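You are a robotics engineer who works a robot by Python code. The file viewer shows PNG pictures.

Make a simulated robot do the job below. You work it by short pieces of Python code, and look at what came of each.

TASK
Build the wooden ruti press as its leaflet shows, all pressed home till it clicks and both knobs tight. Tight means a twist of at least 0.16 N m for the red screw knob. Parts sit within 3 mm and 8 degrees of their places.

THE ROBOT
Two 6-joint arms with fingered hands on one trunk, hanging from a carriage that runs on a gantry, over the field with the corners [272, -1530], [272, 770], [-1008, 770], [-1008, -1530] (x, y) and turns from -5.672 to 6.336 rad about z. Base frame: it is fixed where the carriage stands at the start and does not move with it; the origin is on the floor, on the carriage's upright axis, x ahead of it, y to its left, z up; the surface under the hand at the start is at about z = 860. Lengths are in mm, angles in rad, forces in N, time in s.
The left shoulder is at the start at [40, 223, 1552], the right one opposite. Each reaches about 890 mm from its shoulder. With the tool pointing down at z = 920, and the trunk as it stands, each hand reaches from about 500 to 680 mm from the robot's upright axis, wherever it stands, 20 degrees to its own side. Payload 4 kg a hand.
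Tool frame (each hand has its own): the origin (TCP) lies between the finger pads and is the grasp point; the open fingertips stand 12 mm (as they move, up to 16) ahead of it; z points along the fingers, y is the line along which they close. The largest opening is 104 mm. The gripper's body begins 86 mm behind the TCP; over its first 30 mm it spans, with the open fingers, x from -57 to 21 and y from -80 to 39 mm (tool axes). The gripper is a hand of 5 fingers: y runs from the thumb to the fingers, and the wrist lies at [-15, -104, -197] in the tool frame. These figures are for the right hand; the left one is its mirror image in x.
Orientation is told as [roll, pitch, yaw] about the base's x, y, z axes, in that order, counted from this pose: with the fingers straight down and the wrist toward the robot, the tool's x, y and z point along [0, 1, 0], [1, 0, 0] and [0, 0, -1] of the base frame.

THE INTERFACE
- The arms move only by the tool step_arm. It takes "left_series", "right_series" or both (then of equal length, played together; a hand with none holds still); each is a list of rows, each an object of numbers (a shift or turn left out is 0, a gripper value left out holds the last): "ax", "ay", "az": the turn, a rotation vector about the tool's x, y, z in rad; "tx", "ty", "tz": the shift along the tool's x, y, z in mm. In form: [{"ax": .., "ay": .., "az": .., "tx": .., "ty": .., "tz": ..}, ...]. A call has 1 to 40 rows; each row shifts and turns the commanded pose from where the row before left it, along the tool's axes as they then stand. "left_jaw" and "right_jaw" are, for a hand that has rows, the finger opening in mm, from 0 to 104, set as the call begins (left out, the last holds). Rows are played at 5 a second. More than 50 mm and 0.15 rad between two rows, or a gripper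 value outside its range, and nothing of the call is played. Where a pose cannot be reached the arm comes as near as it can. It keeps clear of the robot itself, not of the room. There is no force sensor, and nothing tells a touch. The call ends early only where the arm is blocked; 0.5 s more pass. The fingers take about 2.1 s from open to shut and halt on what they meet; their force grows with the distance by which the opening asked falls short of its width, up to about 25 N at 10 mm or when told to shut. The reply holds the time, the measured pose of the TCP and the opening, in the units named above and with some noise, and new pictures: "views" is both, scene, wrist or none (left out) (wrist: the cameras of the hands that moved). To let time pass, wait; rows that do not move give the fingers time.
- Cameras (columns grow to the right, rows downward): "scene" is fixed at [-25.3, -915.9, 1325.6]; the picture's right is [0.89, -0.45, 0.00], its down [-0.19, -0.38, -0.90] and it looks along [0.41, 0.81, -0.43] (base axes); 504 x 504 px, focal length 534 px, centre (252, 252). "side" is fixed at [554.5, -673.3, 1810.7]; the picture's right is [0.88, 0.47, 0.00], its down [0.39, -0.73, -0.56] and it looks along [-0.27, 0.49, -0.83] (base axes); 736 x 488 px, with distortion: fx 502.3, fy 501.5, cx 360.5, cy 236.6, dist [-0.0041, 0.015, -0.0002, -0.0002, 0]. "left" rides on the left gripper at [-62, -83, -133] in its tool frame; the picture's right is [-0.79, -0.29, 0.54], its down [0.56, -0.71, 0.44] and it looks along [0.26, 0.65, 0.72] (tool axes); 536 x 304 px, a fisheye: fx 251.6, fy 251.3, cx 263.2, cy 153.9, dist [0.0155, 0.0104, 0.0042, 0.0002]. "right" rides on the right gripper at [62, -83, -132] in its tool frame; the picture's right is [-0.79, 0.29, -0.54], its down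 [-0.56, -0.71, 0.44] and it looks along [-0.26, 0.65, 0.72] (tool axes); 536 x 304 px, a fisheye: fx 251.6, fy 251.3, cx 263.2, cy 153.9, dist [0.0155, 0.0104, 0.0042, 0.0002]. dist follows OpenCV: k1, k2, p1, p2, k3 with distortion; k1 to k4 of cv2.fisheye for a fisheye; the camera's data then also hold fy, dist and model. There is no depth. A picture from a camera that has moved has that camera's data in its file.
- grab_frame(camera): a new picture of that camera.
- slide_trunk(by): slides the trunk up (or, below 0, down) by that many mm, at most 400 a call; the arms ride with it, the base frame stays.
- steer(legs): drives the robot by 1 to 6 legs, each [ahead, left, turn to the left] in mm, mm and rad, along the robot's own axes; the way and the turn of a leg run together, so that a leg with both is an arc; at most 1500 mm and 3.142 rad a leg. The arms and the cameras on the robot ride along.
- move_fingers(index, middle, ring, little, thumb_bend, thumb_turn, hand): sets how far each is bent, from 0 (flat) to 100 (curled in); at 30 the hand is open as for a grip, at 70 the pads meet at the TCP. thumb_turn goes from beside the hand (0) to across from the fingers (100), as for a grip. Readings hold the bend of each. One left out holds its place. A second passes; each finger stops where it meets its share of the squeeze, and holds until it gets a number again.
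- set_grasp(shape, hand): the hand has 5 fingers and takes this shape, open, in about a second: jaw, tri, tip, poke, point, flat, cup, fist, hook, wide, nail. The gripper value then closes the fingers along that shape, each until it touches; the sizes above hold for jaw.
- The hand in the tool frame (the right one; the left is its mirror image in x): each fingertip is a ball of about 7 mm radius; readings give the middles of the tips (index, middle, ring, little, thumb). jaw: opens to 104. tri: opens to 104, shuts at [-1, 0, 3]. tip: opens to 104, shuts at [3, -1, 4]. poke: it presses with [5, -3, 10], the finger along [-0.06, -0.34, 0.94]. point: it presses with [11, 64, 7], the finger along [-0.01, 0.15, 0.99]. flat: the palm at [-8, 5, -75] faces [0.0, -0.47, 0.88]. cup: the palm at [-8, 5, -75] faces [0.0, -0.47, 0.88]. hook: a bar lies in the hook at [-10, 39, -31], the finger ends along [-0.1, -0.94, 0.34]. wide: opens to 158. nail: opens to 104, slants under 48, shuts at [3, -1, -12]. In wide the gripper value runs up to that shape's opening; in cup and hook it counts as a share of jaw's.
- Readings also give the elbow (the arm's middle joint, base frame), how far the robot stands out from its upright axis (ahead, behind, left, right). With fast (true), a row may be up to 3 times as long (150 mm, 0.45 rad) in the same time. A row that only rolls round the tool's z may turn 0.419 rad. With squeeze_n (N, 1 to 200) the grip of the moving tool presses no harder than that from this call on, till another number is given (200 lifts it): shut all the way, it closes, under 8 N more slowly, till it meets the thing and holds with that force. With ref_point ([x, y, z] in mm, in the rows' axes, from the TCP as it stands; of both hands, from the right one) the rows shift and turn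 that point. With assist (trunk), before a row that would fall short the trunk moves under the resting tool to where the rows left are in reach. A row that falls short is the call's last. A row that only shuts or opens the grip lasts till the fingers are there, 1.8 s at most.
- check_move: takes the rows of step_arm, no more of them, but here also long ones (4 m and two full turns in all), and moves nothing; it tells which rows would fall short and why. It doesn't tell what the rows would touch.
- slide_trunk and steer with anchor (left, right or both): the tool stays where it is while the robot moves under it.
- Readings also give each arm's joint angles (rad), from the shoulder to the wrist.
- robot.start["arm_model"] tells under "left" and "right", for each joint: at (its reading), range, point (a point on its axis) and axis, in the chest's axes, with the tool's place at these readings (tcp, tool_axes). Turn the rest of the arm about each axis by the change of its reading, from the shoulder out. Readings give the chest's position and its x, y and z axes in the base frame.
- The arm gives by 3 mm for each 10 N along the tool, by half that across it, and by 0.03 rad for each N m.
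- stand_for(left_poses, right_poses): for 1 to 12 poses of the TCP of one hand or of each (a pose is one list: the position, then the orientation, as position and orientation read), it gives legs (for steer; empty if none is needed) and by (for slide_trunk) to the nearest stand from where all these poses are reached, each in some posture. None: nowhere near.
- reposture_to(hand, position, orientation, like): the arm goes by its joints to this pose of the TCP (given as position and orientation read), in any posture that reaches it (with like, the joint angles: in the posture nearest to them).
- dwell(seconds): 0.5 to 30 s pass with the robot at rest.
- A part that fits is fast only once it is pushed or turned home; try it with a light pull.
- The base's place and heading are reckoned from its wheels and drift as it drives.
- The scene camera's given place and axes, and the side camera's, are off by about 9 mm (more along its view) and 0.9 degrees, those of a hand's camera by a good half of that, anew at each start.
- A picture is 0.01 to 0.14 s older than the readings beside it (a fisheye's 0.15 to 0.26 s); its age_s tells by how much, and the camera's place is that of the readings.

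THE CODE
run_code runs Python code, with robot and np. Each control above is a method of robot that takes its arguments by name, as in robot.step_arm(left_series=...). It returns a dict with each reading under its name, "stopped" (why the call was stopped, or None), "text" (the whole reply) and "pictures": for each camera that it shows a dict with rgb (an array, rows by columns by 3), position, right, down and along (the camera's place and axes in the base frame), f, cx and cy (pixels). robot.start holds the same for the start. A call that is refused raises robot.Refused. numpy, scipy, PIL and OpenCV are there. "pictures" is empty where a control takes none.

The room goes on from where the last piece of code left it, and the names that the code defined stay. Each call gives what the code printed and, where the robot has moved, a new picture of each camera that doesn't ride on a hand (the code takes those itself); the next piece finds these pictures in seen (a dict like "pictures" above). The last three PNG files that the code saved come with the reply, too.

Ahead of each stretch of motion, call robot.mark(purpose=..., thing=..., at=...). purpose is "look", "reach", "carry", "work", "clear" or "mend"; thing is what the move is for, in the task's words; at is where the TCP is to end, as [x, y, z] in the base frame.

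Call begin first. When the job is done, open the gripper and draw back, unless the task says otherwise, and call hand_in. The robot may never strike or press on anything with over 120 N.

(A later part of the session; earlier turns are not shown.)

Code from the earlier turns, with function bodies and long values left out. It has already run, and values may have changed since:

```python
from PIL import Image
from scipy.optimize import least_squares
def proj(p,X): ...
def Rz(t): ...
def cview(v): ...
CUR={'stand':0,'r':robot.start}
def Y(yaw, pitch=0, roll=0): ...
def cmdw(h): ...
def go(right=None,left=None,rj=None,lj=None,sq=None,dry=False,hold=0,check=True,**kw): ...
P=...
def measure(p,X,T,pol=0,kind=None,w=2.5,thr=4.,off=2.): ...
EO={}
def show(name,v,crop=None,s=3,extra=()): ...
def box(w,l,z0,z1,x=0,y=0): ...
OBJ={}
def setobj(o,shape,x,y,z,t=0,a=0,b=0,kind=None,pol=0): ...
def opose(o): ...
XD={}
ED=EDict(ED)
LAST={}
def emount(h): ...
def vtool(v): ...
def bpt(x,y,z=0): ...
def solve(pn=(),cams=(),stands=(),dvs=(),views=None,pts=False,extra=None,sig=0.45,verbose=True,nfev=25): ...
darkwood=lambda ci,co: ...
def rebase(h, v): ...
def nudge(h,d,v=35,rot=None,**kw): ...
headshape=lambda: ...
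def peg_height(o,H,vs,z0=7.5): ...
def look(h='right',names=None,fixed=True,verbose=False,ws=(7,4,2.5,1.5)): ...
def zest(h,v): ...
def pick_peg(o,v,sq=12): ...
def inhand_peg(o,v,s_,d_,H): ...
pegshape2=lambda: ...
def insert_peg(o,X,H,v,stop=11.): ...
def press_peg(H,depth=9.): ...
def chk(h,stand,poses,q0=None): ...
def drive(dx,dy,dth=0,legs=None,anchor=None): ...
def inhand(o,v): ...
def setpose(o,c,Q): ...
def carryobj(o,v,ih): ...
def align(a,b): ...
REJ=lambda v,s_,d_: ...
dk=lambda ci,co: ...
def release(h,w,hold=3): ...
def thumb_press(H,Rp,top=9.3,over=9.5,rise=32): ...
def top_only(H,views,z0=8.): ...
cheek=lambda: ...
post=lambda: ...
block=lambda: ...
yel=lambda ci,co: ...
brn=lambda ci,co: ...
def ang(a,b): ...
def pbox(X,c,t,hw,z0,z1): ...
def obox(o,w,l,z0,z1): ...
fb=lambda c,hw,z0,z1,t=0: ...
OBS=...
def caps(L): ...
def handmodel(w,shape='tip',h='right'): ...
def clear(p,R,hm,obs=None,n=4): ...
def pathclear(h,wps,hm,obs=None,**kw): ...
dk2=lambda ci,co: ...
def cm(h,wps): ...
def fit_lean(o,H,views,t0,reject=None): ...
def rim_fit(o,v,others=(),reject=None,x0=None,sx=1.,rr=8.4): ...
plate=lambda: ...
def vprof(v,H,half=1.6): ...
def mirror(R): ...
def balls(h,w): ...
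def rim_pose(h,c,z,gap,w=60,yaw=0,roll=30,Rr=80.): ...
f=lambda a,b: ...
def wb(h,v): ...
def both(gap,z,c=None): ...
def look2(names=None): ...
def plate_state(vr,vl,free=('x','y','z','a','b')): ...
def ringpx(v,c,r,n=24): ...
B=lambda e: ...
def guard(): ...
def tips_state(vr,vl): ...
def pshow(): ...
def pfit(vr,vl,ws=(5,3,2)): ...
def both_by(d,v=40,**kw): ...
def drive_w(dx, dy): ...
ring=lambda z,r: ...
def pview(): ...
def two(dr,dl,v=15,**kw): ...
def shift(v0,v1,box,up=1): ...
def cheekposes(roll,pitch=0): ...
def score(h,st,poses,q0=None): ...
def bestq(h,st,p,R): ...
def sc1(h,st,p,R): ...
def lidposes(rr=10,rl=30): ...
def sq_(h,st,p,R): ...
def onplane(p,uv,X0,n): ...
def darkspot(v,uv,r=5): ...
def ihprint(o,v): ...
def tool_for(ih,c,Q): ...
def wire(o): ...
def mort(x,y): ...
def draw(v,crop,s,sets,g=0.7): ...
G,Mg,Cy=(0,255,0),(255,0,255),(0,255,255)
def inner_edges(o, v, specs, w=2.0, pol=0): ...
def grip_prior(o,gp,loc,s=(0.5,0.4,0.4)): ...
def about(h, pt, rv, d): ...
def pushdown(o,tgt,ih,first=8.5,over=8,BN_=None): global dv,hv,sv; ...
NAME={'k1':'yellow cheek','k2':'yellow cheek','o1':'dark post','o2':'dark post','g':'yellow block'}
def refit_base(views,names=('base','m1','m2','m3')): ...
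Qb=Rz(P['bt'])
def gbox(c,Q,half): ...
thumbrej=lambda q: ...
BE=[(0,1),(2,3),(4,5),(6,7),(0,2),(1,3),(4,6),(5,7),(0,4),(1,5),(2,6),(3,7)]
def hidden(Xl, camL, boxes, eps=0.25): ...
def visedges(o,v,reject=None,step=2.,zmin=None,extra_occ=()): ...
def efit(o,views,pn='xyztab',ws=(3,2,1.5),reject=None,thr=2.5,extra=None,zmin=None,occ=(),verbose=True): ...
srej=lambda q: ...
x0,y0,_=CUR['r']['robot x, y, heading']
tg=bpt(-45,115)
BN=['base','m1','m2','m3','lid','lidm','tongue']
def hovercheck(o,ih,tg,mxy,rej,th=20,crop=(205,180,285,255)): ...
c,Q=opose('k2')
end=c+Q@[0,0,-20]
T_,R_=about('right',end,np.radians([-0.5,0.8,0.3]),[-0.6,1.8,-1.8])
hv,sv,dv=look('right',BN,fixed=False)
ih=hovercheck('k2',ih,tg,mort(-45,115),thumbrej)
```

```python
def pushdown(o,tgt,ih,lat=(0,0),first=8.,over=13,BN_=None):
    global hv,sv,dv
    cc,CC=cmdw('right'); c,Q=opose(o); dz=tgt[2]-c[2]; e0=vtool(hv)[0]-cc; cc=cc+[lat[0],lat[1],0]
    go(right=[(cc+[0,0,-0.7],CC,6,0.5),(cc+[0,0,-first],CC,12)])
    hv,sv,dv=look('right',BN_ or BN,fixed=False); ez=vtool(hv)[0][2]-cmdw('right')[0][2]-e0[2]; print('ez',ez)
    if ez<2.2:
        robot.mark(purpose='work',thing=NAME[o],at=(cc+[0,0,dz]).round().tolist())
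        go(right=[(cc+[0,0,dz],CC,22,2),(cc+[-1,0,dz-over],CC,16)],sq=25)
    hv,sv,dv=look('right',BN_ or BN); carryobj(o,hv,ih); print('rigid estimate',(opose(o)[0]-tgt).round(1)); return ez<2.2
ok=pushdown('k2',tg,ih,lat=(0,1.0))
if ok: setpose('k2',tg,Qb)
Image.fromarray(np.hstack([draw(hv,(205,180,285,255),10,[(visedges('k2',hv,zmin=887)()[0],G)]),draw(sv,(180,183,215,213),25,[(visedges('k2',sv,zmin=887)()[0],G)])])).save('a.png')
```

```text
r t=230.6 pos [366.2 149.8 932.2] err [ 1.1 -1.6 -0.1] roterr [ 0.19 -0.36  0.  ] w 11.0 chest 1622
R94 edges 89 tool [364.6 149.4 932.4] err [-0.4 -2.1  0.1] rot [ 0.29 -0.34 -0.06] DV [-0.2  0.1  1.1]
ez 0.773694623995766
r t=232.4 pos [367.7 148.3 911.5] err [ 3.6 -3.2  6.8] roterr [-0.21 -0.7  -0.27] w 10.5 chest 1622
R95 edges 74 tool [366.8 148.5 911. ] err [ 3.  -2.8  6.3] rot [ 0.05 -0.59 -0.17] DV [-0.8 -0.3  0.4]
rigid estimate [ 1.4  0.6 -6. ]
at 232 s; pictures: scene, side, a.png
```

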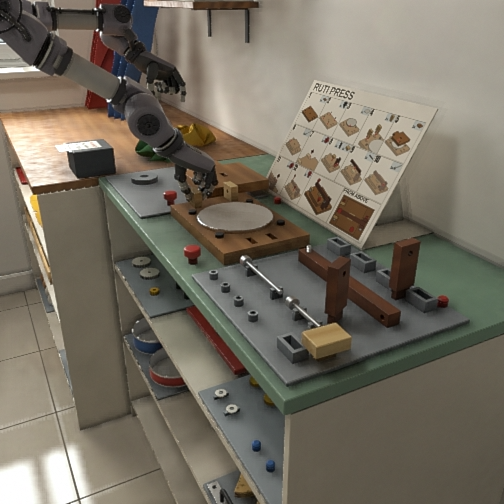

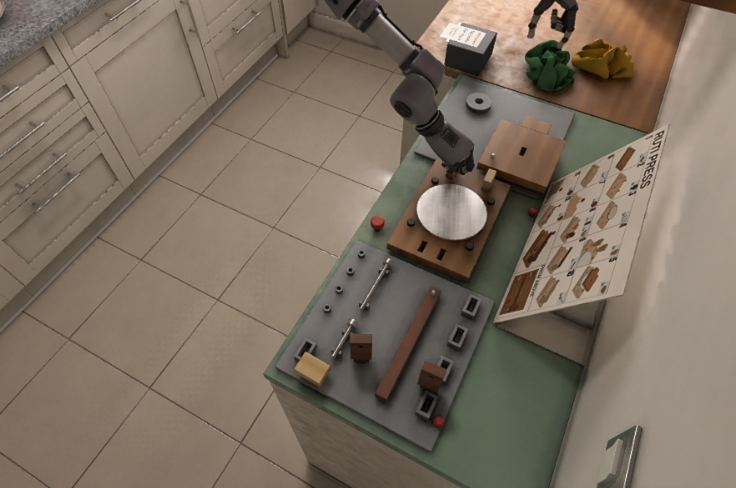

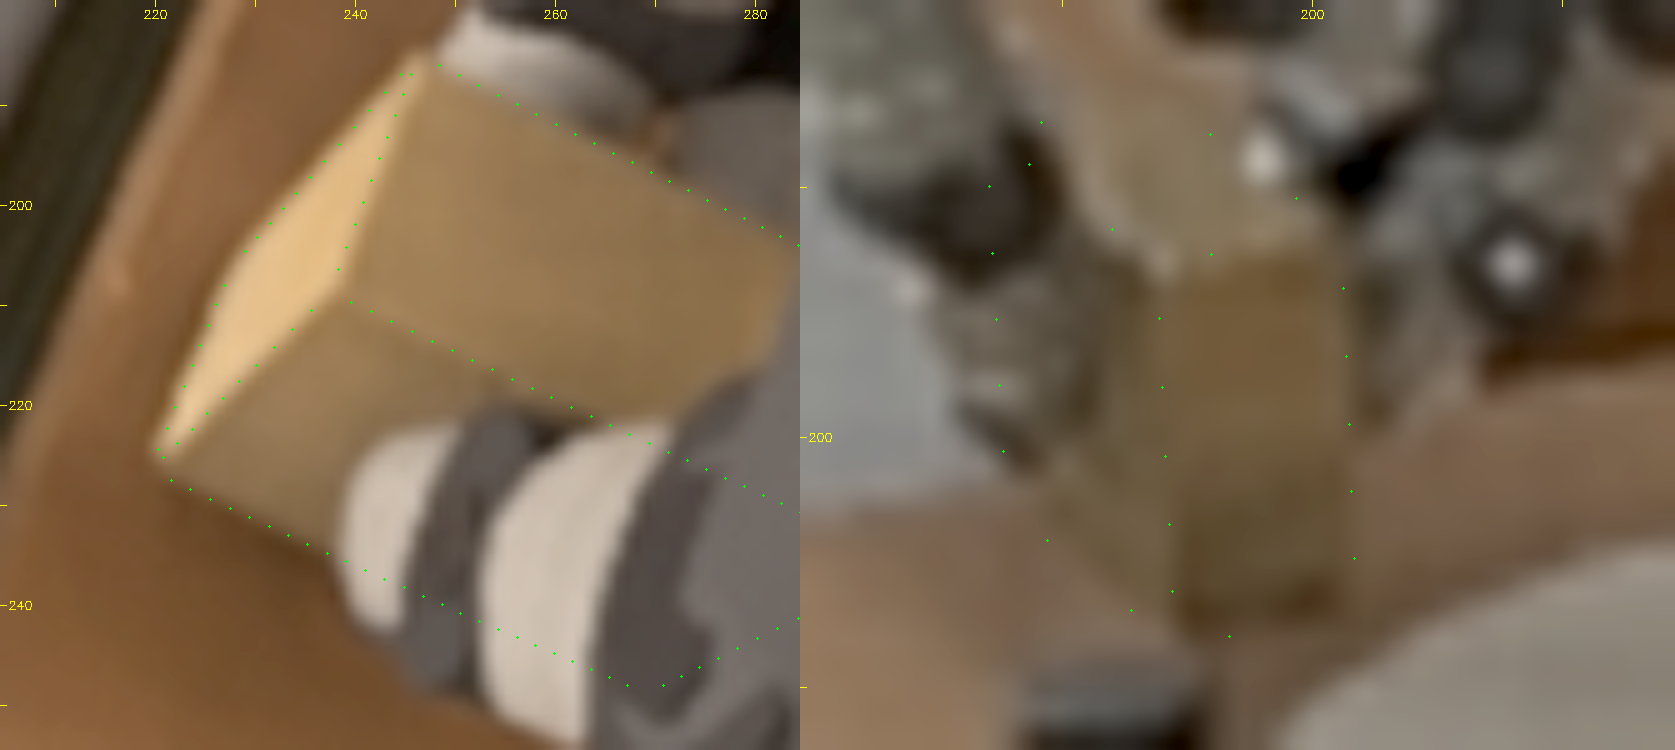

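```python
s2_,h2_=sv,hv
ez=vtool(hv)[0][2]-cmdw('right')[0][2]
nudge('right',[2,0,ez+4.3],18)
hv,sv,dv=look('right',['lid','lidm','tongue'])
print('cheek shift',shift(s2_,sv,(193,190,203,197)),shift(s2_,sv,(193,202,204,208)),'peg',shift(s2_,sv,(186,208,198,216)))
Image.fromarray(np.hstack([draw(v,(180,183,215,218),22,[]) for v in (s2_,sv)])).save('a.png')
Image.fromarray(np.hstack([draw(v,(205,175,285,255),10,[(visedges('k2',v,zmin=887)()[0],G)]) for v in (h2_,hv)])).save('b.png')
```

```text
r t=233.5 pos [365.6 148.2 913. ] err [-0.2 -3.2 -2.3] roterr [-0.15 -0.3  -0.1 ] w 9.6 chest 1622
R96 edges 65 tool [366.3 148.4 911.8] err [ 0.2 -2.9 -3.5] rot [-0.09 -0.2  -0.08] DV [ 1.1  0.1 -0.3]
cheek shift [-0.63  0.04  0.96  2.89] [ 0.07 -0.05  0.79  8.96] peg [0.04 0.04 1.   0.  ]
at 234 s; pictures: scene, side, a.png, b.png
```

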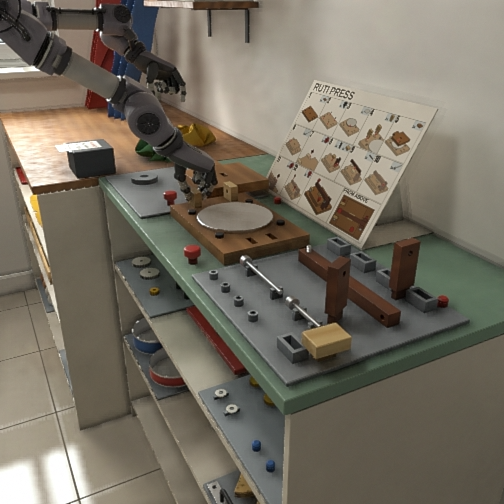

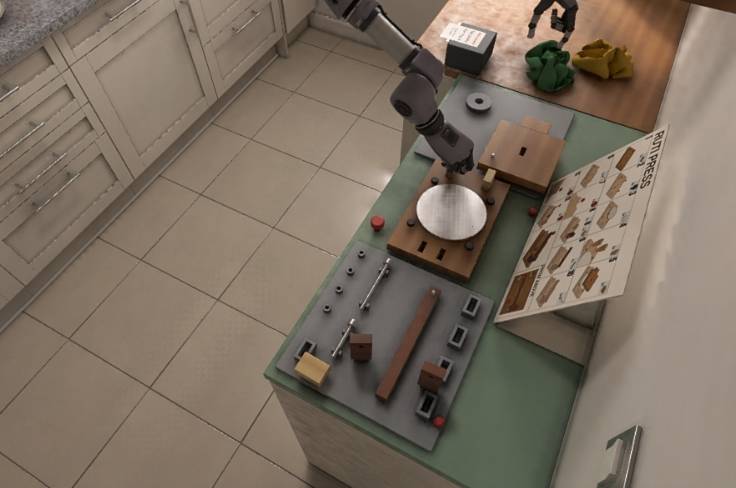

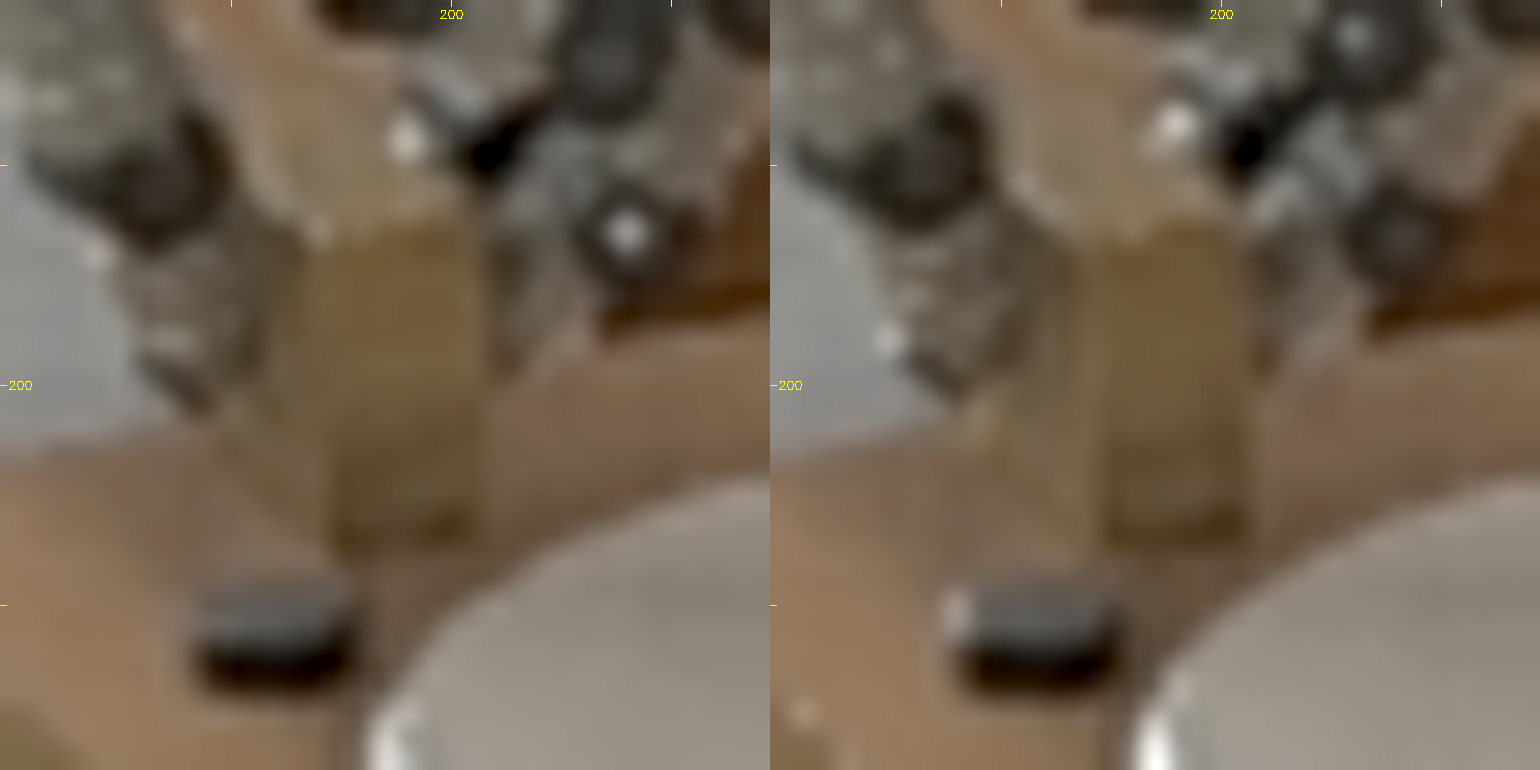

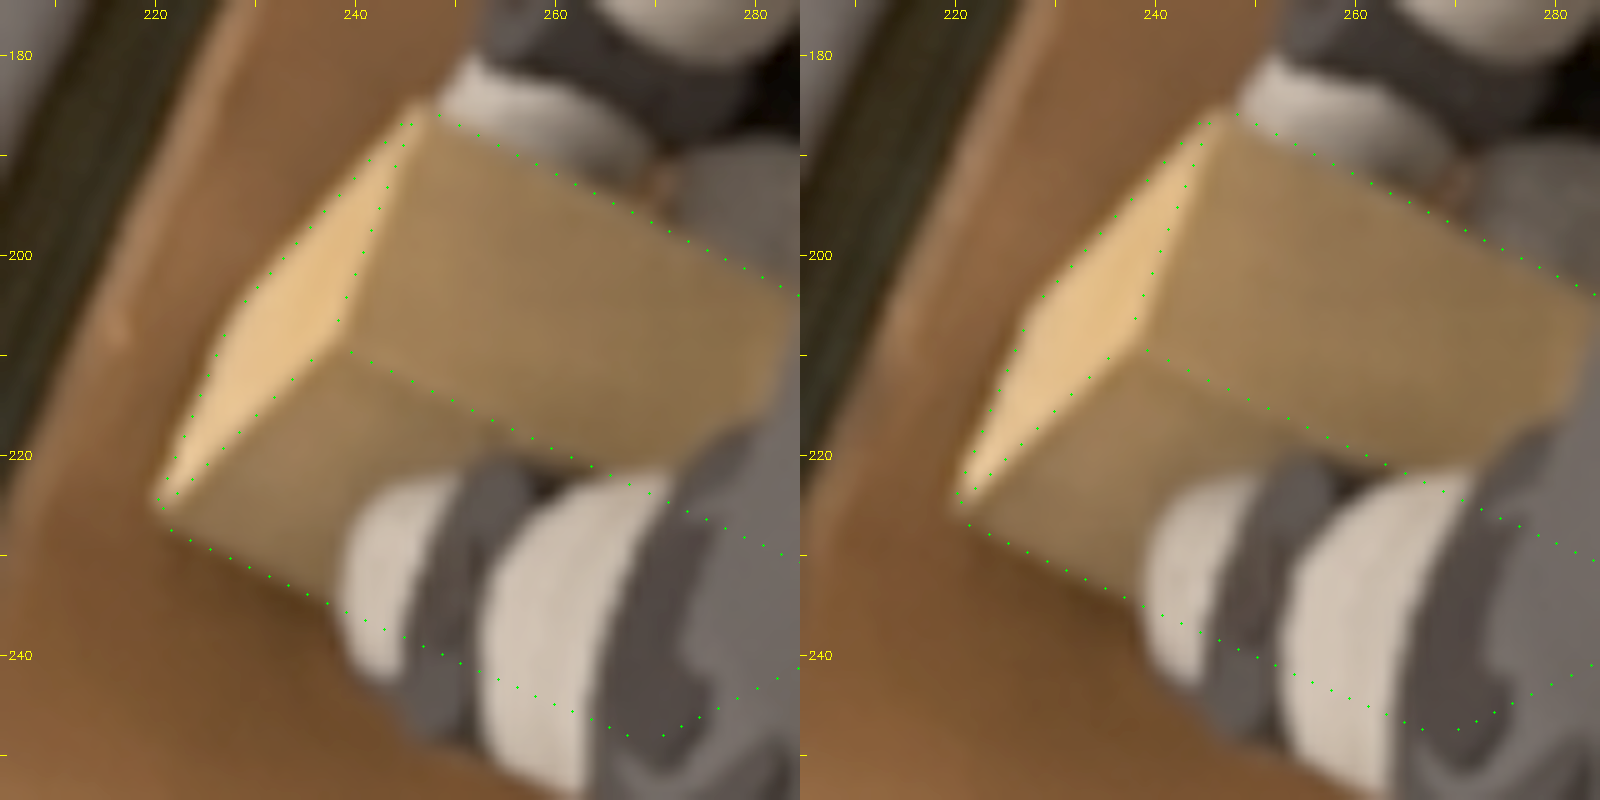

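```python
OBS['base']=lambda X:pbox(X,(P['bx'],P['by']),P['bt'],(P['bw'],P['bl']),859,P['bz'])
def face_pose(h,w,roll,xc,yface,z,gap,t=0,org=(0,0)):
    # thumb and index both touch a face with normal -y (right) or +y (left); xc,yface in the frame (org,t)
    s=-1 if h=='right' else 1; b=balls(h,w); rad=np.array([7.2,7.8])
    def RR(a): R=Y(a[0],a[1],roll); return R if h=='right' else mirror(R)
    def f(a): q=b@RR(a).T; return [(q[0,1]-s*rad[0])-(q[1,1]-s*rad[1]),q[0,2]-q[1,2]]
    a=least_squares(f,[0,0]).x; R=RR(a); q=b@R.T
    p=np.array([xc-q[:,0].mean(),yface+s*(gap+rad[0])-q[0,1],z-q[:,2].mean()])
    return Rz(t)@p+[org[0],org[1],0],Rz(t)@R
Lo=(P['lx'],P['ly']); st=(120,339,0,1622)
for w,roll,xc in ((40,10,14),(40,5,14),(50,5,18),(50,10,22),(34,10,18),(40,15,22),(60,3,10)):
    p_,R_=face_pose('right',w,roll,xc,-P['ll'],893,3,P['lt'],Lo)
    print('R',w,roll,xc,p_.round(0),clear(p_,R_,handmodel(w,'tri'),n=3),sq_('right',st,p_,R_),'up',sq_('right',st,p_+[0,6,52],R_))
Bo=(P['bx'],P['by'])
for w,roll in ((12,30),(4,30),(20,30),(12,36),(12,42)):
    p_,R_=face_pose('left',w,roll,0,P['tl'],893,3,P['lt'],Lo); p2,R2=face_pose('left',w,roll,0,P['tl'],907.3,0,P['bt'],Bo)
    print('L',w,roll,p_.round(0),clear(p_,R_,handmodel(w,'tip','left'),n=2),clear(p2,R2,handmodel(w,'tip','left'),obs=['k1','k2','base','knobB']),sq_('left',st,p_,R_),'up',sq_('left',st,p_+[0,-10,52],R_))
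```

```text
R 40 10 14 [511. 177. 897.] {'base': 1.3, 'lid': 2.2, 'k1': 6.6} -0.00 [-0.1  -0.17  1.1  -0.18 -0.35  0.26] up -0.05 [-0.19 -0.22  1.38 -0.16 -0.54  0.18]
R 40 5 14 [511. 178. 897.] {'base': 1.3, 'lid': 2.1, 'k1': 9.0} -0.02 [-0.1  -0.19  1.04 -0.5  -0.31  0.5 ] up -0.08 [-0.19 -0.25  1.34 -0.36 -0.51  0.28]
R 50 5 18 [515. 177. 897.] {'base': 1.3, 'lid': 2.0, 'k1': 9.0} -0.02 [-0.09 -0.19  1.04 -0.46 -0.32  0.45] up -0.08 [-0.18 -0.25  1.34 -0.34 -0.52  0.25]
R 50 10 22 [519. 177. 897.] {'base': 1.3, 'lid': 2.0, 'k1': 9.6} 0.00 [-0.08 -0.17  1.08 -0.16 -0.35  0.23] up -0.04 [-0.17 -0.21  1.36 -0.14 -0.55  0.16]
R 34 10 18 [515. 177. 897.] {'base': 1.3, 'lid': 2.2, 'k1': 10.9} -0.00 [-0.09 -0.17  1.08 -0.21 -0.35  0.29] up -0.05 [-0.18 -0.22  1.37 -0.18 -0.54  0.2 ]
R 40 15 22 [519. 177. 896.] {'base': 1.3, 'lid': 2.2, 'k1': 10.6} 0.03 [-0.08 -0.14  1.12  0.08 -0.39  0.09] up -0.01 [-0.17 -0.18  1.39  0.02 -0.57  0.11]
R 60 3 10 [507. 177. 897.] {'base': 1.4, 'lid': 2.0, 'k1': 6.1} -0.03 [-0.11 -0.2   1.04 -0.57 -0.31  0.52] up -0.09 [-0.2  -0.26  1.35 -0.4  -0.51  0.27]
L 12 30 [496. 421. 895.] {'tongue': 2.4, 'mat2': 17.5} {'k1': 3.4, 'k2': 8.4, 'base': 11.9, 'knobB': 41.5} -0.03 [-0.11 -0.2   1.13  0.39 -0.4  -0.01] up -0.10 [-0.21 -0.27  1.38  0.23 -0.56  0.1 ]
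L 4 30 [496. 421. 895.] {'tongue': 2.4, 'mat2': 17.5} {'k1': 5.8, 'k2': 11.2, 'base': 11.9, 'knobB': 38.4} -0.05 [-0.11 -0.22  1.12  0.28 -0.38  0.14] up -0.11 [-0.21 -0.28  1.38  0.14 -0.55  0.21]
L 20 30 [496. 421. 895.] {'tongue': 2.3, 'mat2': 17.5} {'k1': 1.6, 'k2': 5.8, 'base': 11.9, 'knobB': 41.8} -0.02 [-0.1  -0.19  1.13  0.45 -0.41 -0.09] up -0.09 [-0.2  -0.26  1.39  0.28 -0.56  0.03]
L 12 36 [496. 421. 895.] {'tongue': 2.4, 'mat2': 17.5} {'k1': 4.8, 'k2': 9.4, 'base': 11.9, 'knobB': 39.2} 0.02 [-0.09 -0.15  1.12  0.66 -0.45 -0.15] up -0.04 [-0.19 -0.21  1.38  0.44 -0.59  0.02]
L 12 42 [496. 421. 894.] {'tongue': 2.4, 'mat2': 10.2} {'k1': 5.7, 'k2': 10.4, 'base': 11.9, 'knobB': 37.9} 0.08 [-0.06 -0.09  1.07  0.93 -0.5  -0.29] up 0.02 [-0.18 -0.15  1.36  0.66 -0.61 -0.05]
at 234 s; pictures: none, as the robot has not moved
```

```python
for w,roll,xc in ((40,15,22),(40,20,24),(36,24,26)):
    p_,R_=face_pose('right',w,roll,xc,-P['ll'],894,3,P['lt'],Lo)
    print('R',w,roll,xc,p_.round(0),clear(p_,R_,handmodel(w,'tri'),n=4),clear(p_+[0,10,0],R_,handmodel(w,'tri'),obs=['base','k1']))
    print('   ',cm('right',[(p_+[0,0,55],R_),(p_,R_),(p_+[0,10,0],R_),(p_+[0,10,52],R_)]))
for w,roll in ((12,36),(12,40)):
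    p_,R_=face_pose('left',w,roll,0,P['tl'],893,3,P['lt'],Lo)
    print('L',w,roll,cm('left',[(p_+[0,0,55],R_),(p_,R_),(p_+[0,-10,0],R_),(p_+[0,-10,52],R_)]))
```

```text
R 40 15 22 [519. 177. 897.] {'base': 1.9, 'lid': 2.2, 'k1': 11.0, 'mat2': 15.9} {'base': 10.6, 'k1': 16.7}
    every row is in reach
R 40 20 24 [521. 177. 897.] {'base': 1.9, 'lid': 2.2, 'k1': 11.4, 'mat2': 14.3} {'base': 10.6, 'k1': 15.6}
    every row is in reach
R 36 24 26 [523. 177. 897.] {'base': 1.9, 'lid': 2.2, 'mat2': 13.1, 'k1': 13.7} {'base': 10.6, 'k1': 16.4}
    every row is in reach
L 12 36 left hand would fall short: row 4 (row 4: the arm would meet the robot's body; short by 19.0 mm and 0.0 rad; another posture of the arm reaches the last pose; with assist the robot looks for a place from which the rows are in reach)
L 12 40 every row is in reach
at 234 s; pictures: scene, side
```

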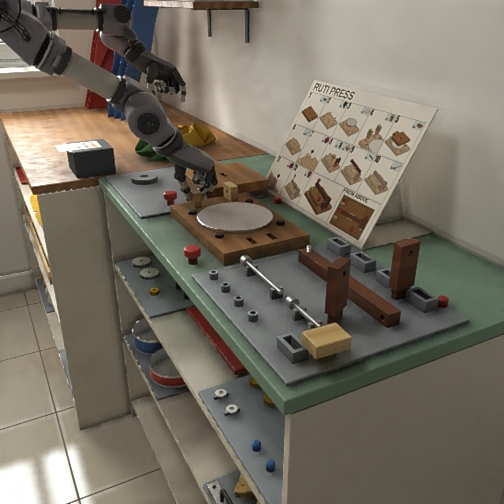

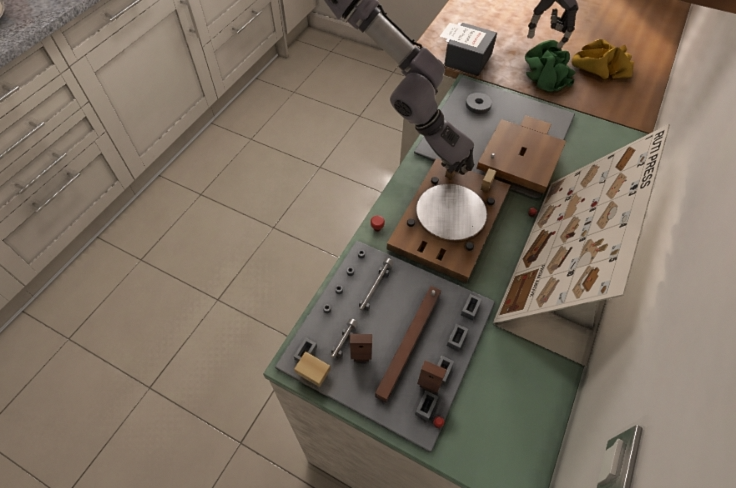

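```python
WR,WL=40,12
def lidhold(gap,z=(895.,894.),org=None,t=None):
    org=Lo if org is None else org; t=P['lt'] if t is None else t
    return face_pose('right',WR,16,18,-P['ll'],z[0],gap,t,org),face_pose('left',WL,42,0,P['tl'],z[1],gap,t,org)
(pr,Rr_),(pl,Rl_)=lidhold(3.5,(896.5,894))
robot.mark(purpose='clear',thing='yellow cheek',at=[367,148,960])
cr,Cr=cmdw('right'); cl,Cl=cmdw('left')
wr=[(cr+[0,0,38],Cr,80,12),(pr+[-25,-12,52],Rr_,160,20),(pr+[0,0,30],Rr_,90,12),(pr,Rr_,45)]
wl=[(pl+[0,8,55],Rl_,120,25),(pl,Rl_,45)]
print(pathclear('right',wr,handmodel(40,'tri')),pathclear('left',wl,handmodel(30,'tip','left')))
go(right=[(cr+[0,0,-2],Cr,8)],rj=WR,hold=3)
robot.mark(purpose='reach',thing='lid',at=pr.round().tolist())
go(right=wr,left=wl,lj=WL,sq=200)
LN=['lid','lidm','tongue']
vr,vl,s_,d_=look2(LN)
def lid_tips(vr,vl,c=None,Q=None):
    c=np.array([P['lx'],P['ly'],P['lz']]) if c is None else c; Q=Rz(P['lt']) if Q is None else Q
    for h,v,w,yf,s in (('right',vr,WR,-P['ll'],-1),('left',vl,WL,P['tl'],1)):
        p,R=vtool(v); b=(p+balls(h,w)@R.T-c)@Q; print(h,'x',b[:,0].round(1),'gap',(s*(b[:,1]-yf)-[7.2,7.8]).round(1),'z rel top',b[:,2].round(1),[CUR['r'][h+'_fingertips'][i] for i in (0,4)])
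lid_tips(vr,vl)
Image.fromarray(np.vstack([show(None,v,None,2) for v in (vr,vl)])).save('hands.png')
```

```text
{'lid': (2.7, 54), 'base': (3.4, 59), 'k1': (8.1, 59), 'k2': (9.5, 0), 'mat2': (18.1, 59)} {'tongue': (1.4, 58), 'mat2': (11.2, 59), 'lid': (44.1, 58), 'rag': (84.9, 59), 'box': (98.5, 59)}
r t=235.0 pos [365.7 148.7 912.9] err [-0.4 -2.7 -0.4] roterr [-0.03 -0.07 -0.1 ] w 40.1 chest 1622
r t=238.9 pos [516.6 173.7 900.2] err [ 1.7 -2.7  0.3] roterr [-0.21 -0.2   0.04] w 40.5 chest 1622
l t=238.9 pos [494.4 420.6 894.2] err [-1.9 -1.2 -1.1] roterr [0.28 0.05 0.01] w 12.2 chest 1622
R97 edges 44 tool [515.4 174.3 899. ] err [ 0.4 -2.  -0.9] rot [-0.08 -0.28  0.04] DV [ 0.1 -0.5  0.3]
L98 edges 53 tool [494.4 420.4 895.4] err [-2.2 -1.1  0.1] rot [0.35 0.   0.01] DV [ 0.5  0.2 -0. ]
right x [46.2 -9.3] gap [5.6 5.6] z rel top [-7.2 -7.5] [[7.7, 26.7, 3.6], [-0.1, -28.1, 3.0]]
left x [ 12.  -15.8] gap [2.2 2.2] z rel top [-8.8 -8.8] [[-6.4, 12.5, 3.7], [1.0, -14.7, 3.0]]
at 239 s; pictures: scene, side, hands.png
```

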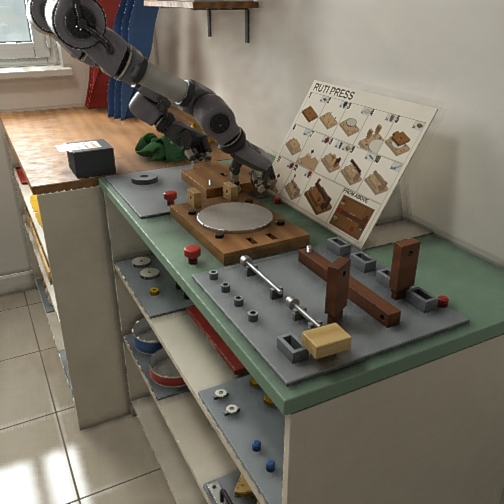

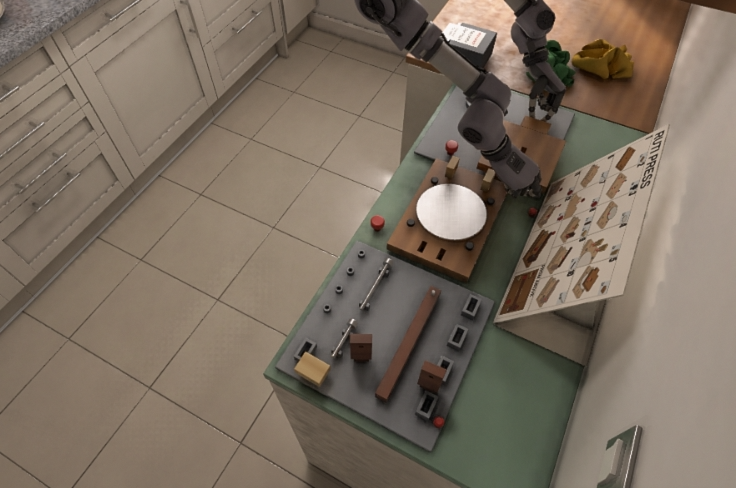

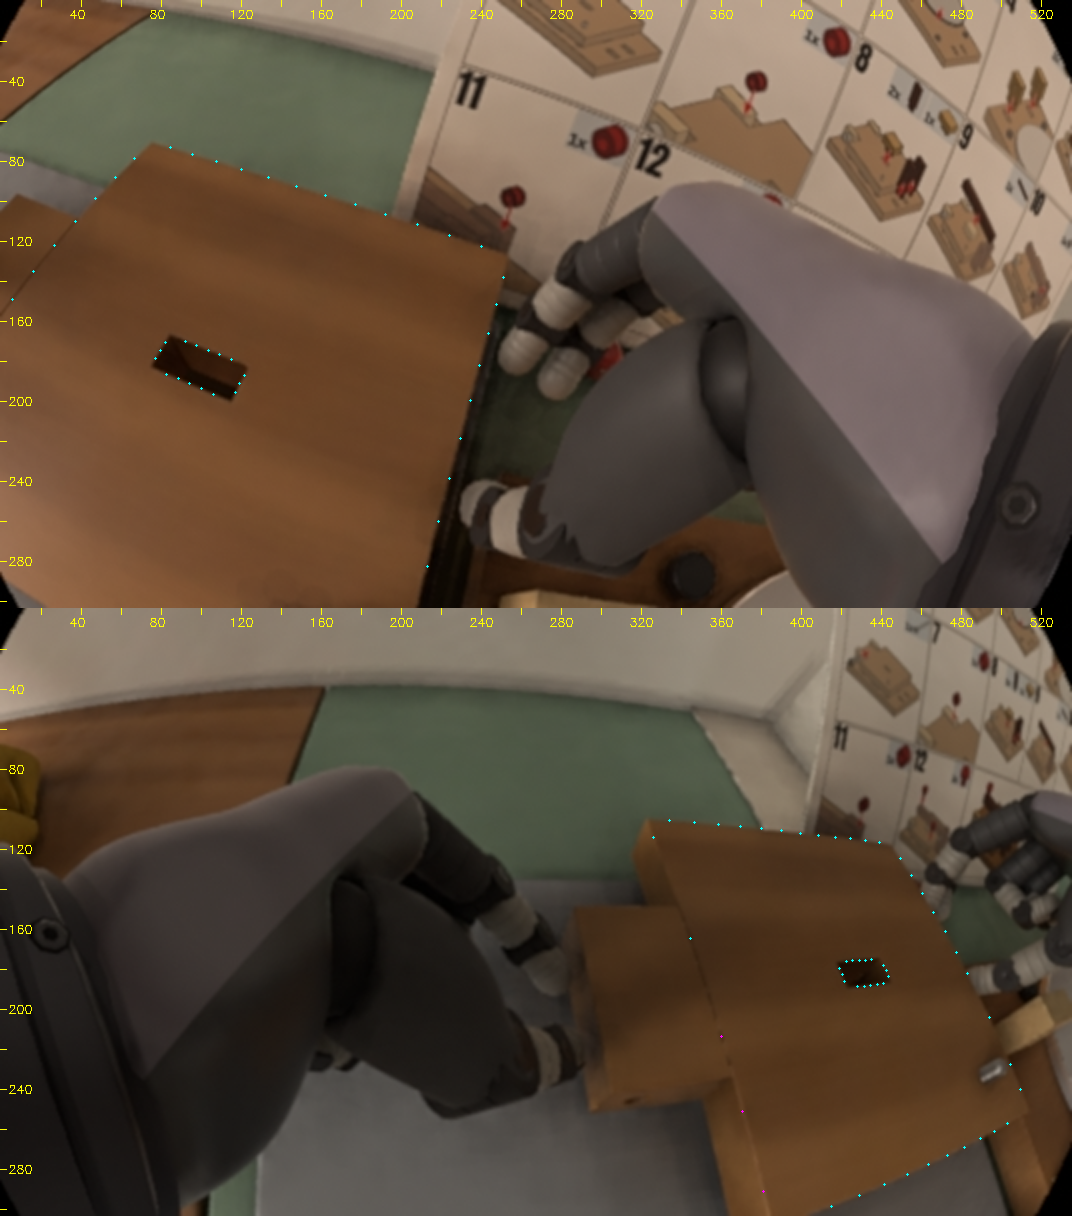

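```python
cr,Cr=cmdw('right'); cl,Cl=cmdw('left')
go(right=[(cr+[0,5.6,-1.6],Cr,20,2),(cr+[0,14.5,-1.8],Cr,14)],left=[(cl+[1.5,-3.4,-0.3],Cl,12,2),(cl+[1.5,-12.3,-0.8],Cl,14)])
robot.mark(purpose='carry',thing='lid',at=bpt(18,-93,24).round().tolist())
both_by([0,0,14],25)
vr,vl,s_,d_=look2(['base','m1','m2'])
P['Lh']=22.
lidshape=lambda:[box(P['lw'],P['ll'],-P['Lh'],0),box(P['tw'],(P['tl']-P['ll'])/2,-P['Lh'],0,0,(P['tl']+P['ll'])/2),box(P['mw'],P['ml'],-0.01,0.01)]
setobj('L',lidshape,P['lx'],P['ly'],P['lz']+13,P['lt'])
def lview(): Image.fromarray(np.vstack([draw(v,(0,0,536,304),2,[(visedges('L',v)()[0],G)],g=0.8) for v in (vr,vl)])).save('hands.png')
lview()
```

```text
r t=240.4 pos [515.8 180.5 898.5] err [  0.8 -10.1   0.4] roterr [-0.87 -0.34 -0.46] w 39.7 chest 1622
l t=240.4 pos [496.4 416.1 893.3] err [-1.7  6.9 -1.2] roterr [ 0.72 -0.17  0.3 ] w 14.3 chest 1622
r t=241.7 pos [516.4 180.5 914.4] err [  1.4 -10.1   2.3] roterr [-0.83 -0.52 -0.58] w 38.8 chest 1622
l t=241.7 pos [496.2 418.2 906.7] err [-1.9  9.  -1.8] roterr [ 0.82 -0.09  0.45] w 11.4 chest 1622
R99 edges 0 tool [516.  181.8 912.4] err [ 1.  -8.8  0.3] rot [-0.95 -0.4  -0.63] DV [0. 0. 0.]
L100 edges 0 tool [496.1 417.3 905.6] err [-2.   8.1 -2.8] rot [ 0.83 -0.11  0.48] DV [0. 0. 0.]
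at 242 s; pictures: scene, side, hands.png
```

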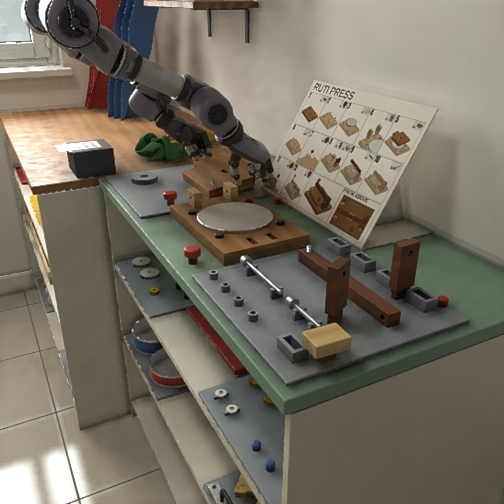

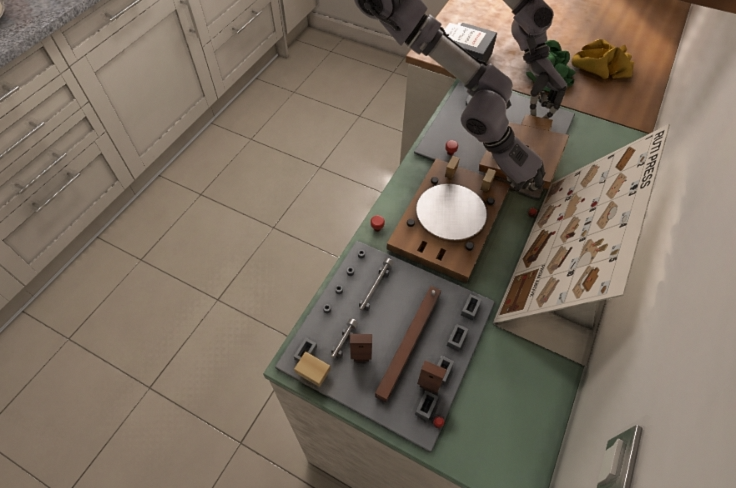

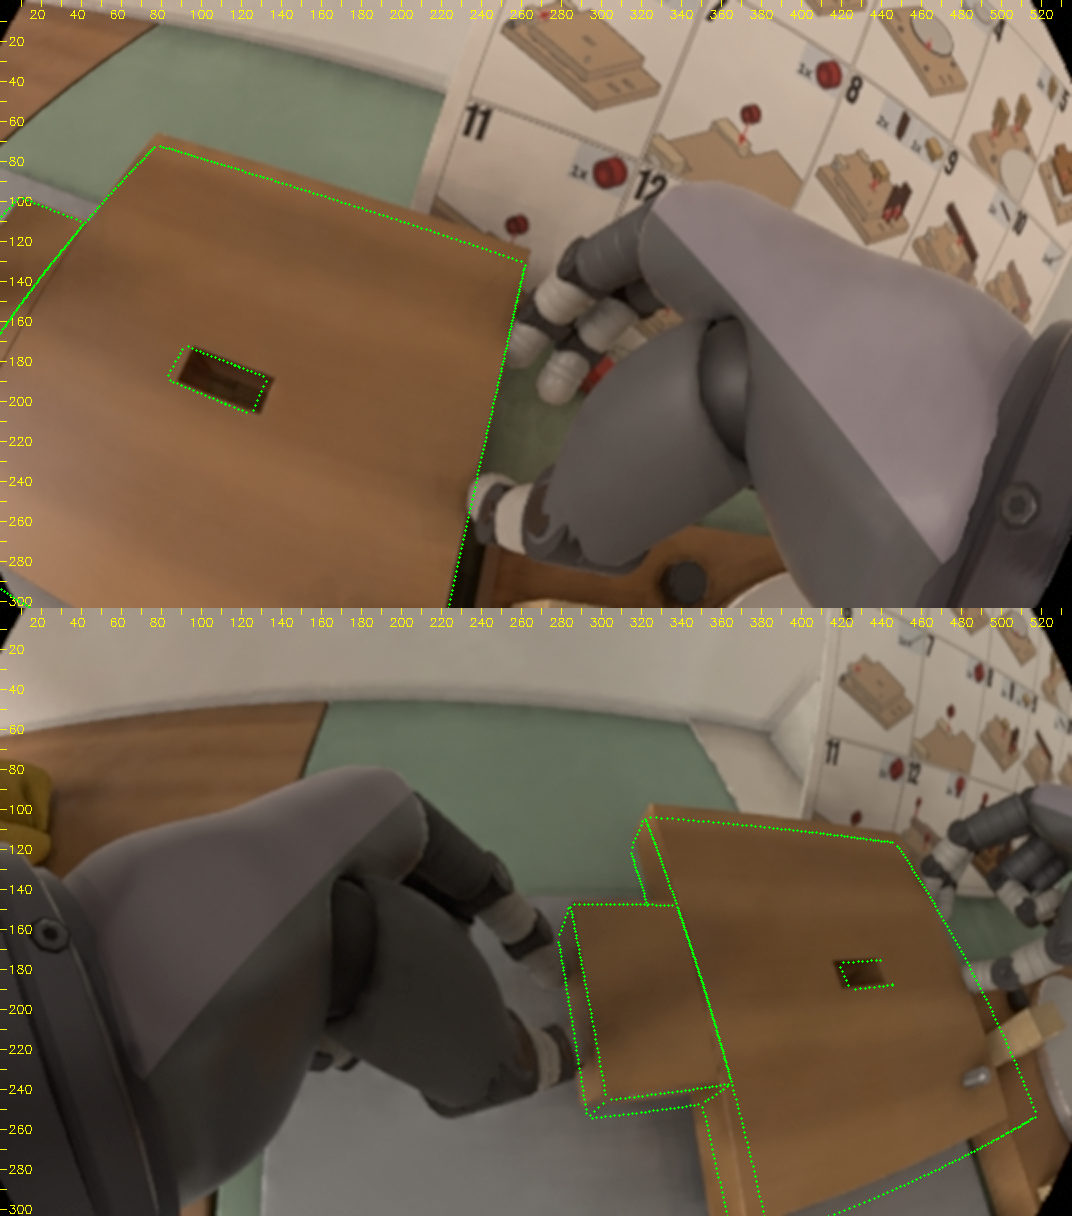

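```python
P['L.b']=-0.1; P['L.z']-=2
lrej={vr:lambda q:q[0]>226 and 150<q[1]<275 and False,vl:lambda q:q[0]<300 and q[1]>165}
def lfit(ws=(6,4,2.5,1.5),views=None,**kw):
    efit('L',views or [vr,vl],reject={vl:lambda q:q[0]<296 and q[1]>165 and q[1]<240},ws=ws,**kw); c,Q=opose('L'); print('lid',c.round(1),np.degrees([P['L.t'],P['L.a'],P['L.b']]).round(2)); lid_tips(vr,vl,c,Q); lview()
lfit()
Image.fromarray(draw(s_,(170,140,290,215),10,[(visedges('L',s_)()[0],G)])).save('a.png')
```

```text
n 868 med px 0.32 L.x=499.4(0.034) L.y=276.7(0.025) L.z=910.8(0.042) L.t=0.0111(0.00042) L.a=0.00373(0.00045) L.b=-0.132(0.00068)
{'R99': 414, 'L100': 448}
lid [499.4 276.7 910.8] [ 0.63  0.21 -7.55]
right x [ 42.8 -12.3] gap [-2.  -3.2] z rel top [-7.  -0.1] [[8.1, 30.1, 4.0], [-1.4, -21.5, 1.9]]
left x [ 11.4 -16.1] gap [-0.1 -0. ] z rel top [-8.5 -4.9] [[-6.5, 14.3, 4.5], [0.3, -14.6, 4.0]]
at 242 s; pictures: hands.png, a.png
```

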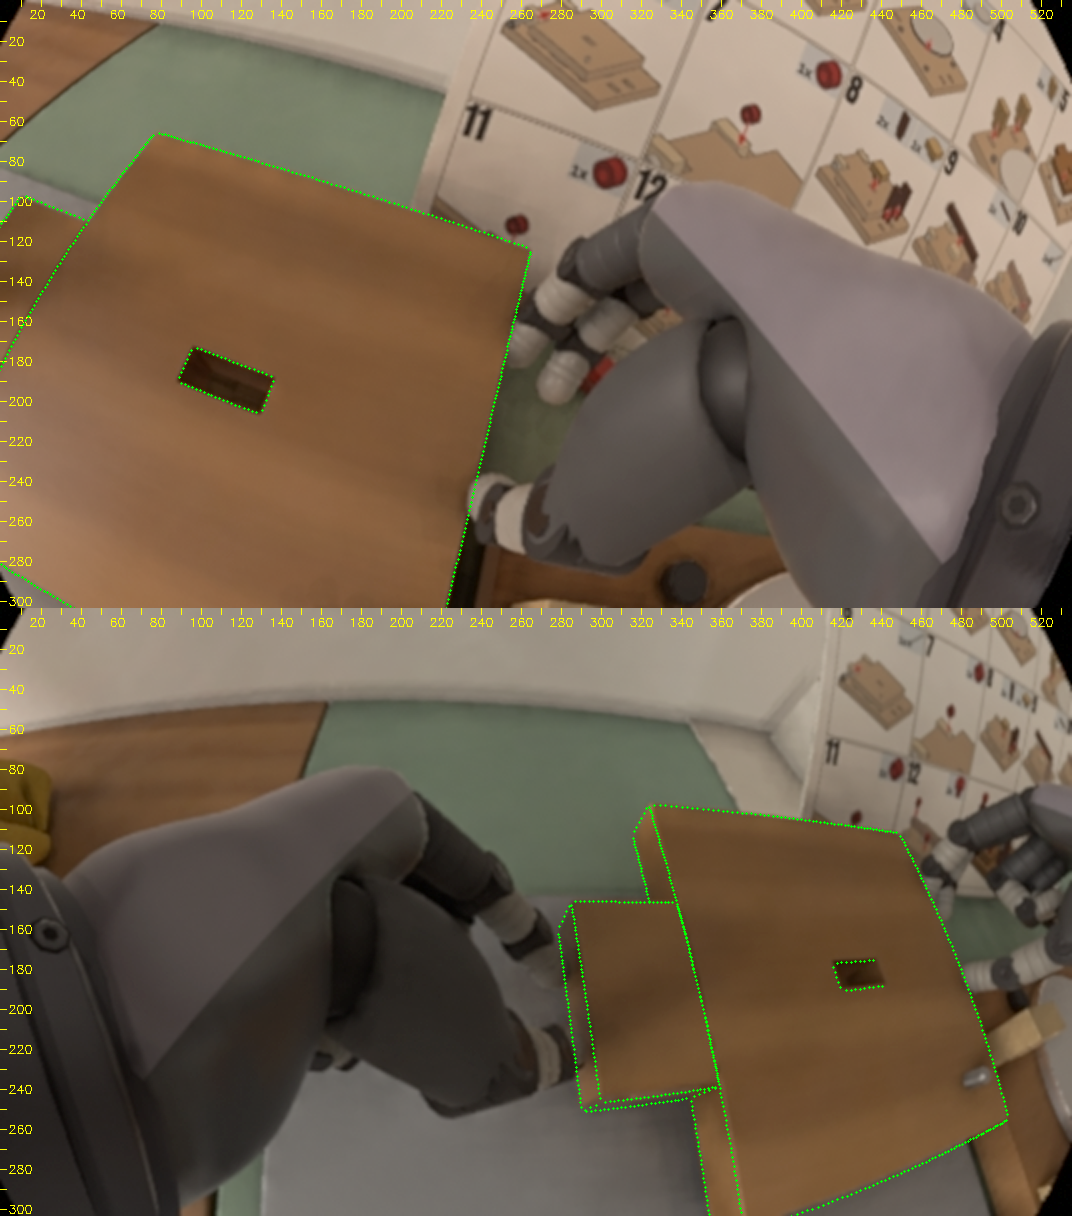

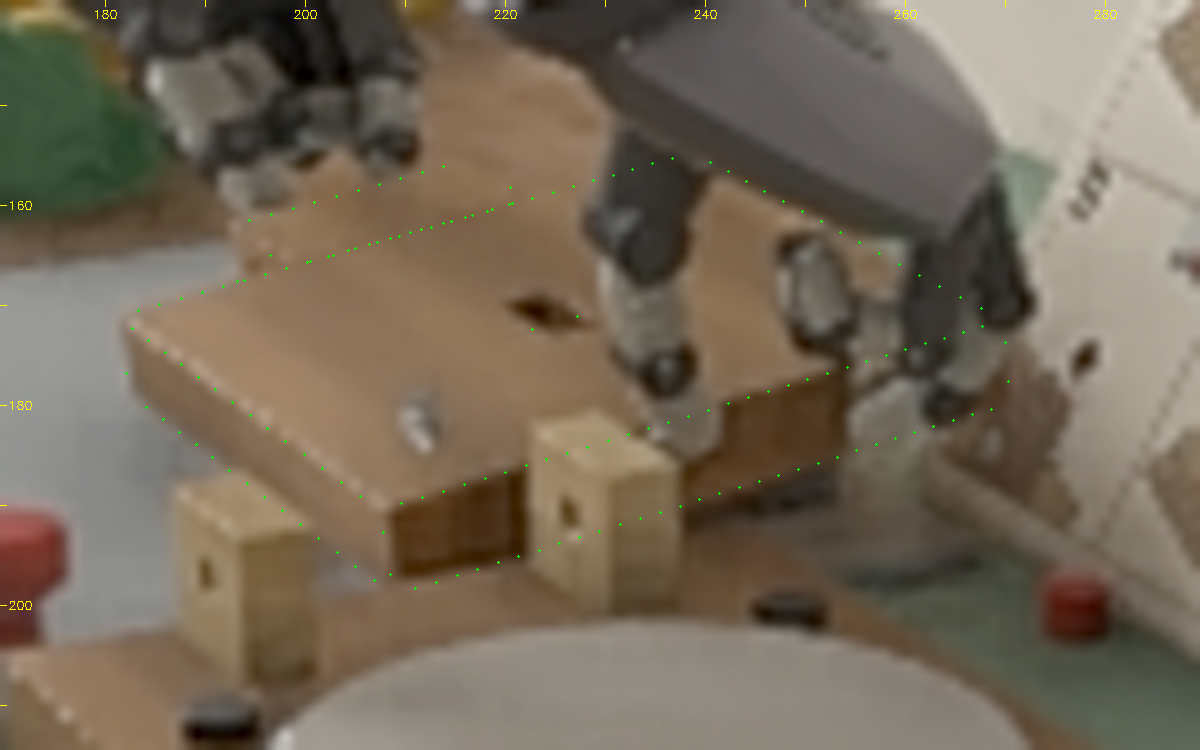

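```python
robot.mark(purpose='mend',thing='lid',at=[515,176,899])
cr,Cr=cmdw('right'); cl,Cl=cmdw('left')
go(right=[(cr+[0,0,-14],Cr,22,1),(cr+[0,-12.5,-12.5],Cr,22)],left=[(cl+[0,0,-14],Cl,22,1),(cl+[0,12.5,-13],Cl,22)])
vr,vl,s_,d_=look2(['base','m1','m2'])
setobj('L',lidshape,P['lx'],P['ly'],P['lz'],P['lt']); lfit(); 
for w,roll in ((14,22),(8,22),(8,28),(2,28),(20,22)):
    xc=1.5-(w+15)/2
    p_,R_=face_pose('right',w,roll,xc,-P['ll'],895,2.5,P['lt'],Lo); hm=handmodel(w,'tip')
    print('R',w,roll,xc,p_.round(0),clear(p_,R_,hm,n=4),clear(p_+[0,3,0],R_,hm,obs=['base','k1']),sq_('right',st,p_+[0,10,52],R_))
for w,roll in ((12,42),(6,42),(2,42),(2,45)):
    xc=1.5-(w+15)/2
    p_,R_=face_pose('left',w,roll,xc,P['tl'],894,3,P['lt'],Lo); p2,R2=face_pose('left',w,roll,xc,P['tl'],908.3,0,P['bt'],Bo); hm=handmodel(w,'tip','left')
    print('L',w,roll,p_.round(0),clear(p_,R_,hm,n=2),clear(p2,R2,hm,obs=['k1','k2','base','knobB']),sq_('left',st,p_+[0,-10,52],R_))
```

```text
r t=243.5 pos [514.6 176.2 897.9] err [-0.4 -1.9 -1.7] roterr [-0.21 -0.14  0.04] w 37.9 chest 1622
l t=243.5 pos [497.5 419.2 896.5] err [-0.6 -2.5  1. ] roterr [ 0.08 -0.1   0.1 ] w 14.7 chest 1622
R101 edges 0 tool [514.  176.4 898.8] err [-1.  -1.7 -0.8] rot [-0.15 -0.23  0.1 ] DV [0. 0. 0.]
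L102 edges 0 tool [496.7 420.2 895. ] err [-1.4 -1.5 -0.5] rot [ 0.03 -0.16  0.02] DV [0. 0. 0.]
n 835 med px 0.34 L.x=499.2(0.037) L.y=275.9(0.025) L.z=902.2(0.042) L.t=-0.00101(0.00047) L.a=-0.0031(0.00046) L.b=-0.00598(0.00064)
{'R101': 408, 'L102': 421}
lid [499.2 275.9 902.2] [-0.06 -0.18 -0.34]
right x [ 42.7 -12.9] gap [1.7 1.9] z rel top [-7.3 -7.1] [[8.3, 27.0, 4.6], [0.2, -26.9, 3.0]]
left x [ 11.4 -16.3] gap [3.6 3.6] z rel top [-8.1 -8. ] [[-7.5, 15.6, 4.8], [-0.4, -13.9, 3.5]]
R 14 22 -13.0 [484. 178. 898.] {'k1': -1.7, 'lid': 2.0, 'base': 3.1, 'mat2': 19.5} {'k1': -0.5, 'base': 5.5} 0.01 [-0.26 -0.16  1.48  0.17 -0.59  0.13]
R 8 22 -10.0 [487. 178. 898.] {'k1': -1.2, 'lid': 2.0, 'base': 3.1, 'mat2': 19.5} {'k1': 0.1, 'base': 5.4} 0.00 [-0.26 -0.17  1.47  0.12 -0.58  0.19]
R 8 28 -10.0 [487. 177. 898.] {'k1': -4.5, 'lid': 2.0, 'base': 3.1, 'mat2': 19.5} {'k1': -1.8, 'base': 5.5} 0.06 [-0.25 -0.11  1.48  0.33 -0.61  0.13]
R 2 28 -7.0 [489. 177. 898.] {'k1': -2.7, 'lid': 2.1, 'base': 3.1, 'mat2': 19.5} {'k1': -0.3, 'base': 5.4} 0.05 [-0.24 -0.12  1.47  0.26 -0.61  0.24]
R 20 22 -16.0 [481. 177. 898.] {'k1': -2.1, 'lid': 1.9, 'base': 3.2, 'mat2': 19.5} {'k1': -1.6, 'base': 5.5} 0.02 [-0.27 -0.15  1.49  0.21 -0.59  0.08]
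L 12 42 [484. 421. 895.] {'tongue': 2.3, 'mat2': 11.2} {'k2': 0.6, 'k1': 12.9, 'base': 12.9, 'knobB': 26.2} 0.01 [-0.21 -0.16  1.39  0.66 -0.61 -0.05]
L 6 42 [487. 421. 895.] {'tongue': 2.4, 'mat2': 10.6} {'k2': 5.1, 'k1': 12.7, 'base': 12.9, 'knobB': 26.9} 0.00 [-0.21 -0.17  1.39  0.6  -0.61  0.02]
L 2 42 [489. 421. 895.] {'tongue': 2.4, 'mat2': 10.0} {'k2': 8.0, 'base': 12.9, 'k1': 13.0, 'knobB': 26.6} -0.01 [-0.2  -0.18  1.39  0.55 -0.61  0.1 ]
L 2 45 [489. 421. 895.] {'tongue': 2.4, 'mat2': 6.3} {'k2': 8.5, 'base': 12.9, 'k1': 13.5, 'knobB': 26.1} 0.02 [-0.19 -0.15  1.37  0.65 -0.62  0.07]
at 244 s; pictures: scene, side, hands.png
```

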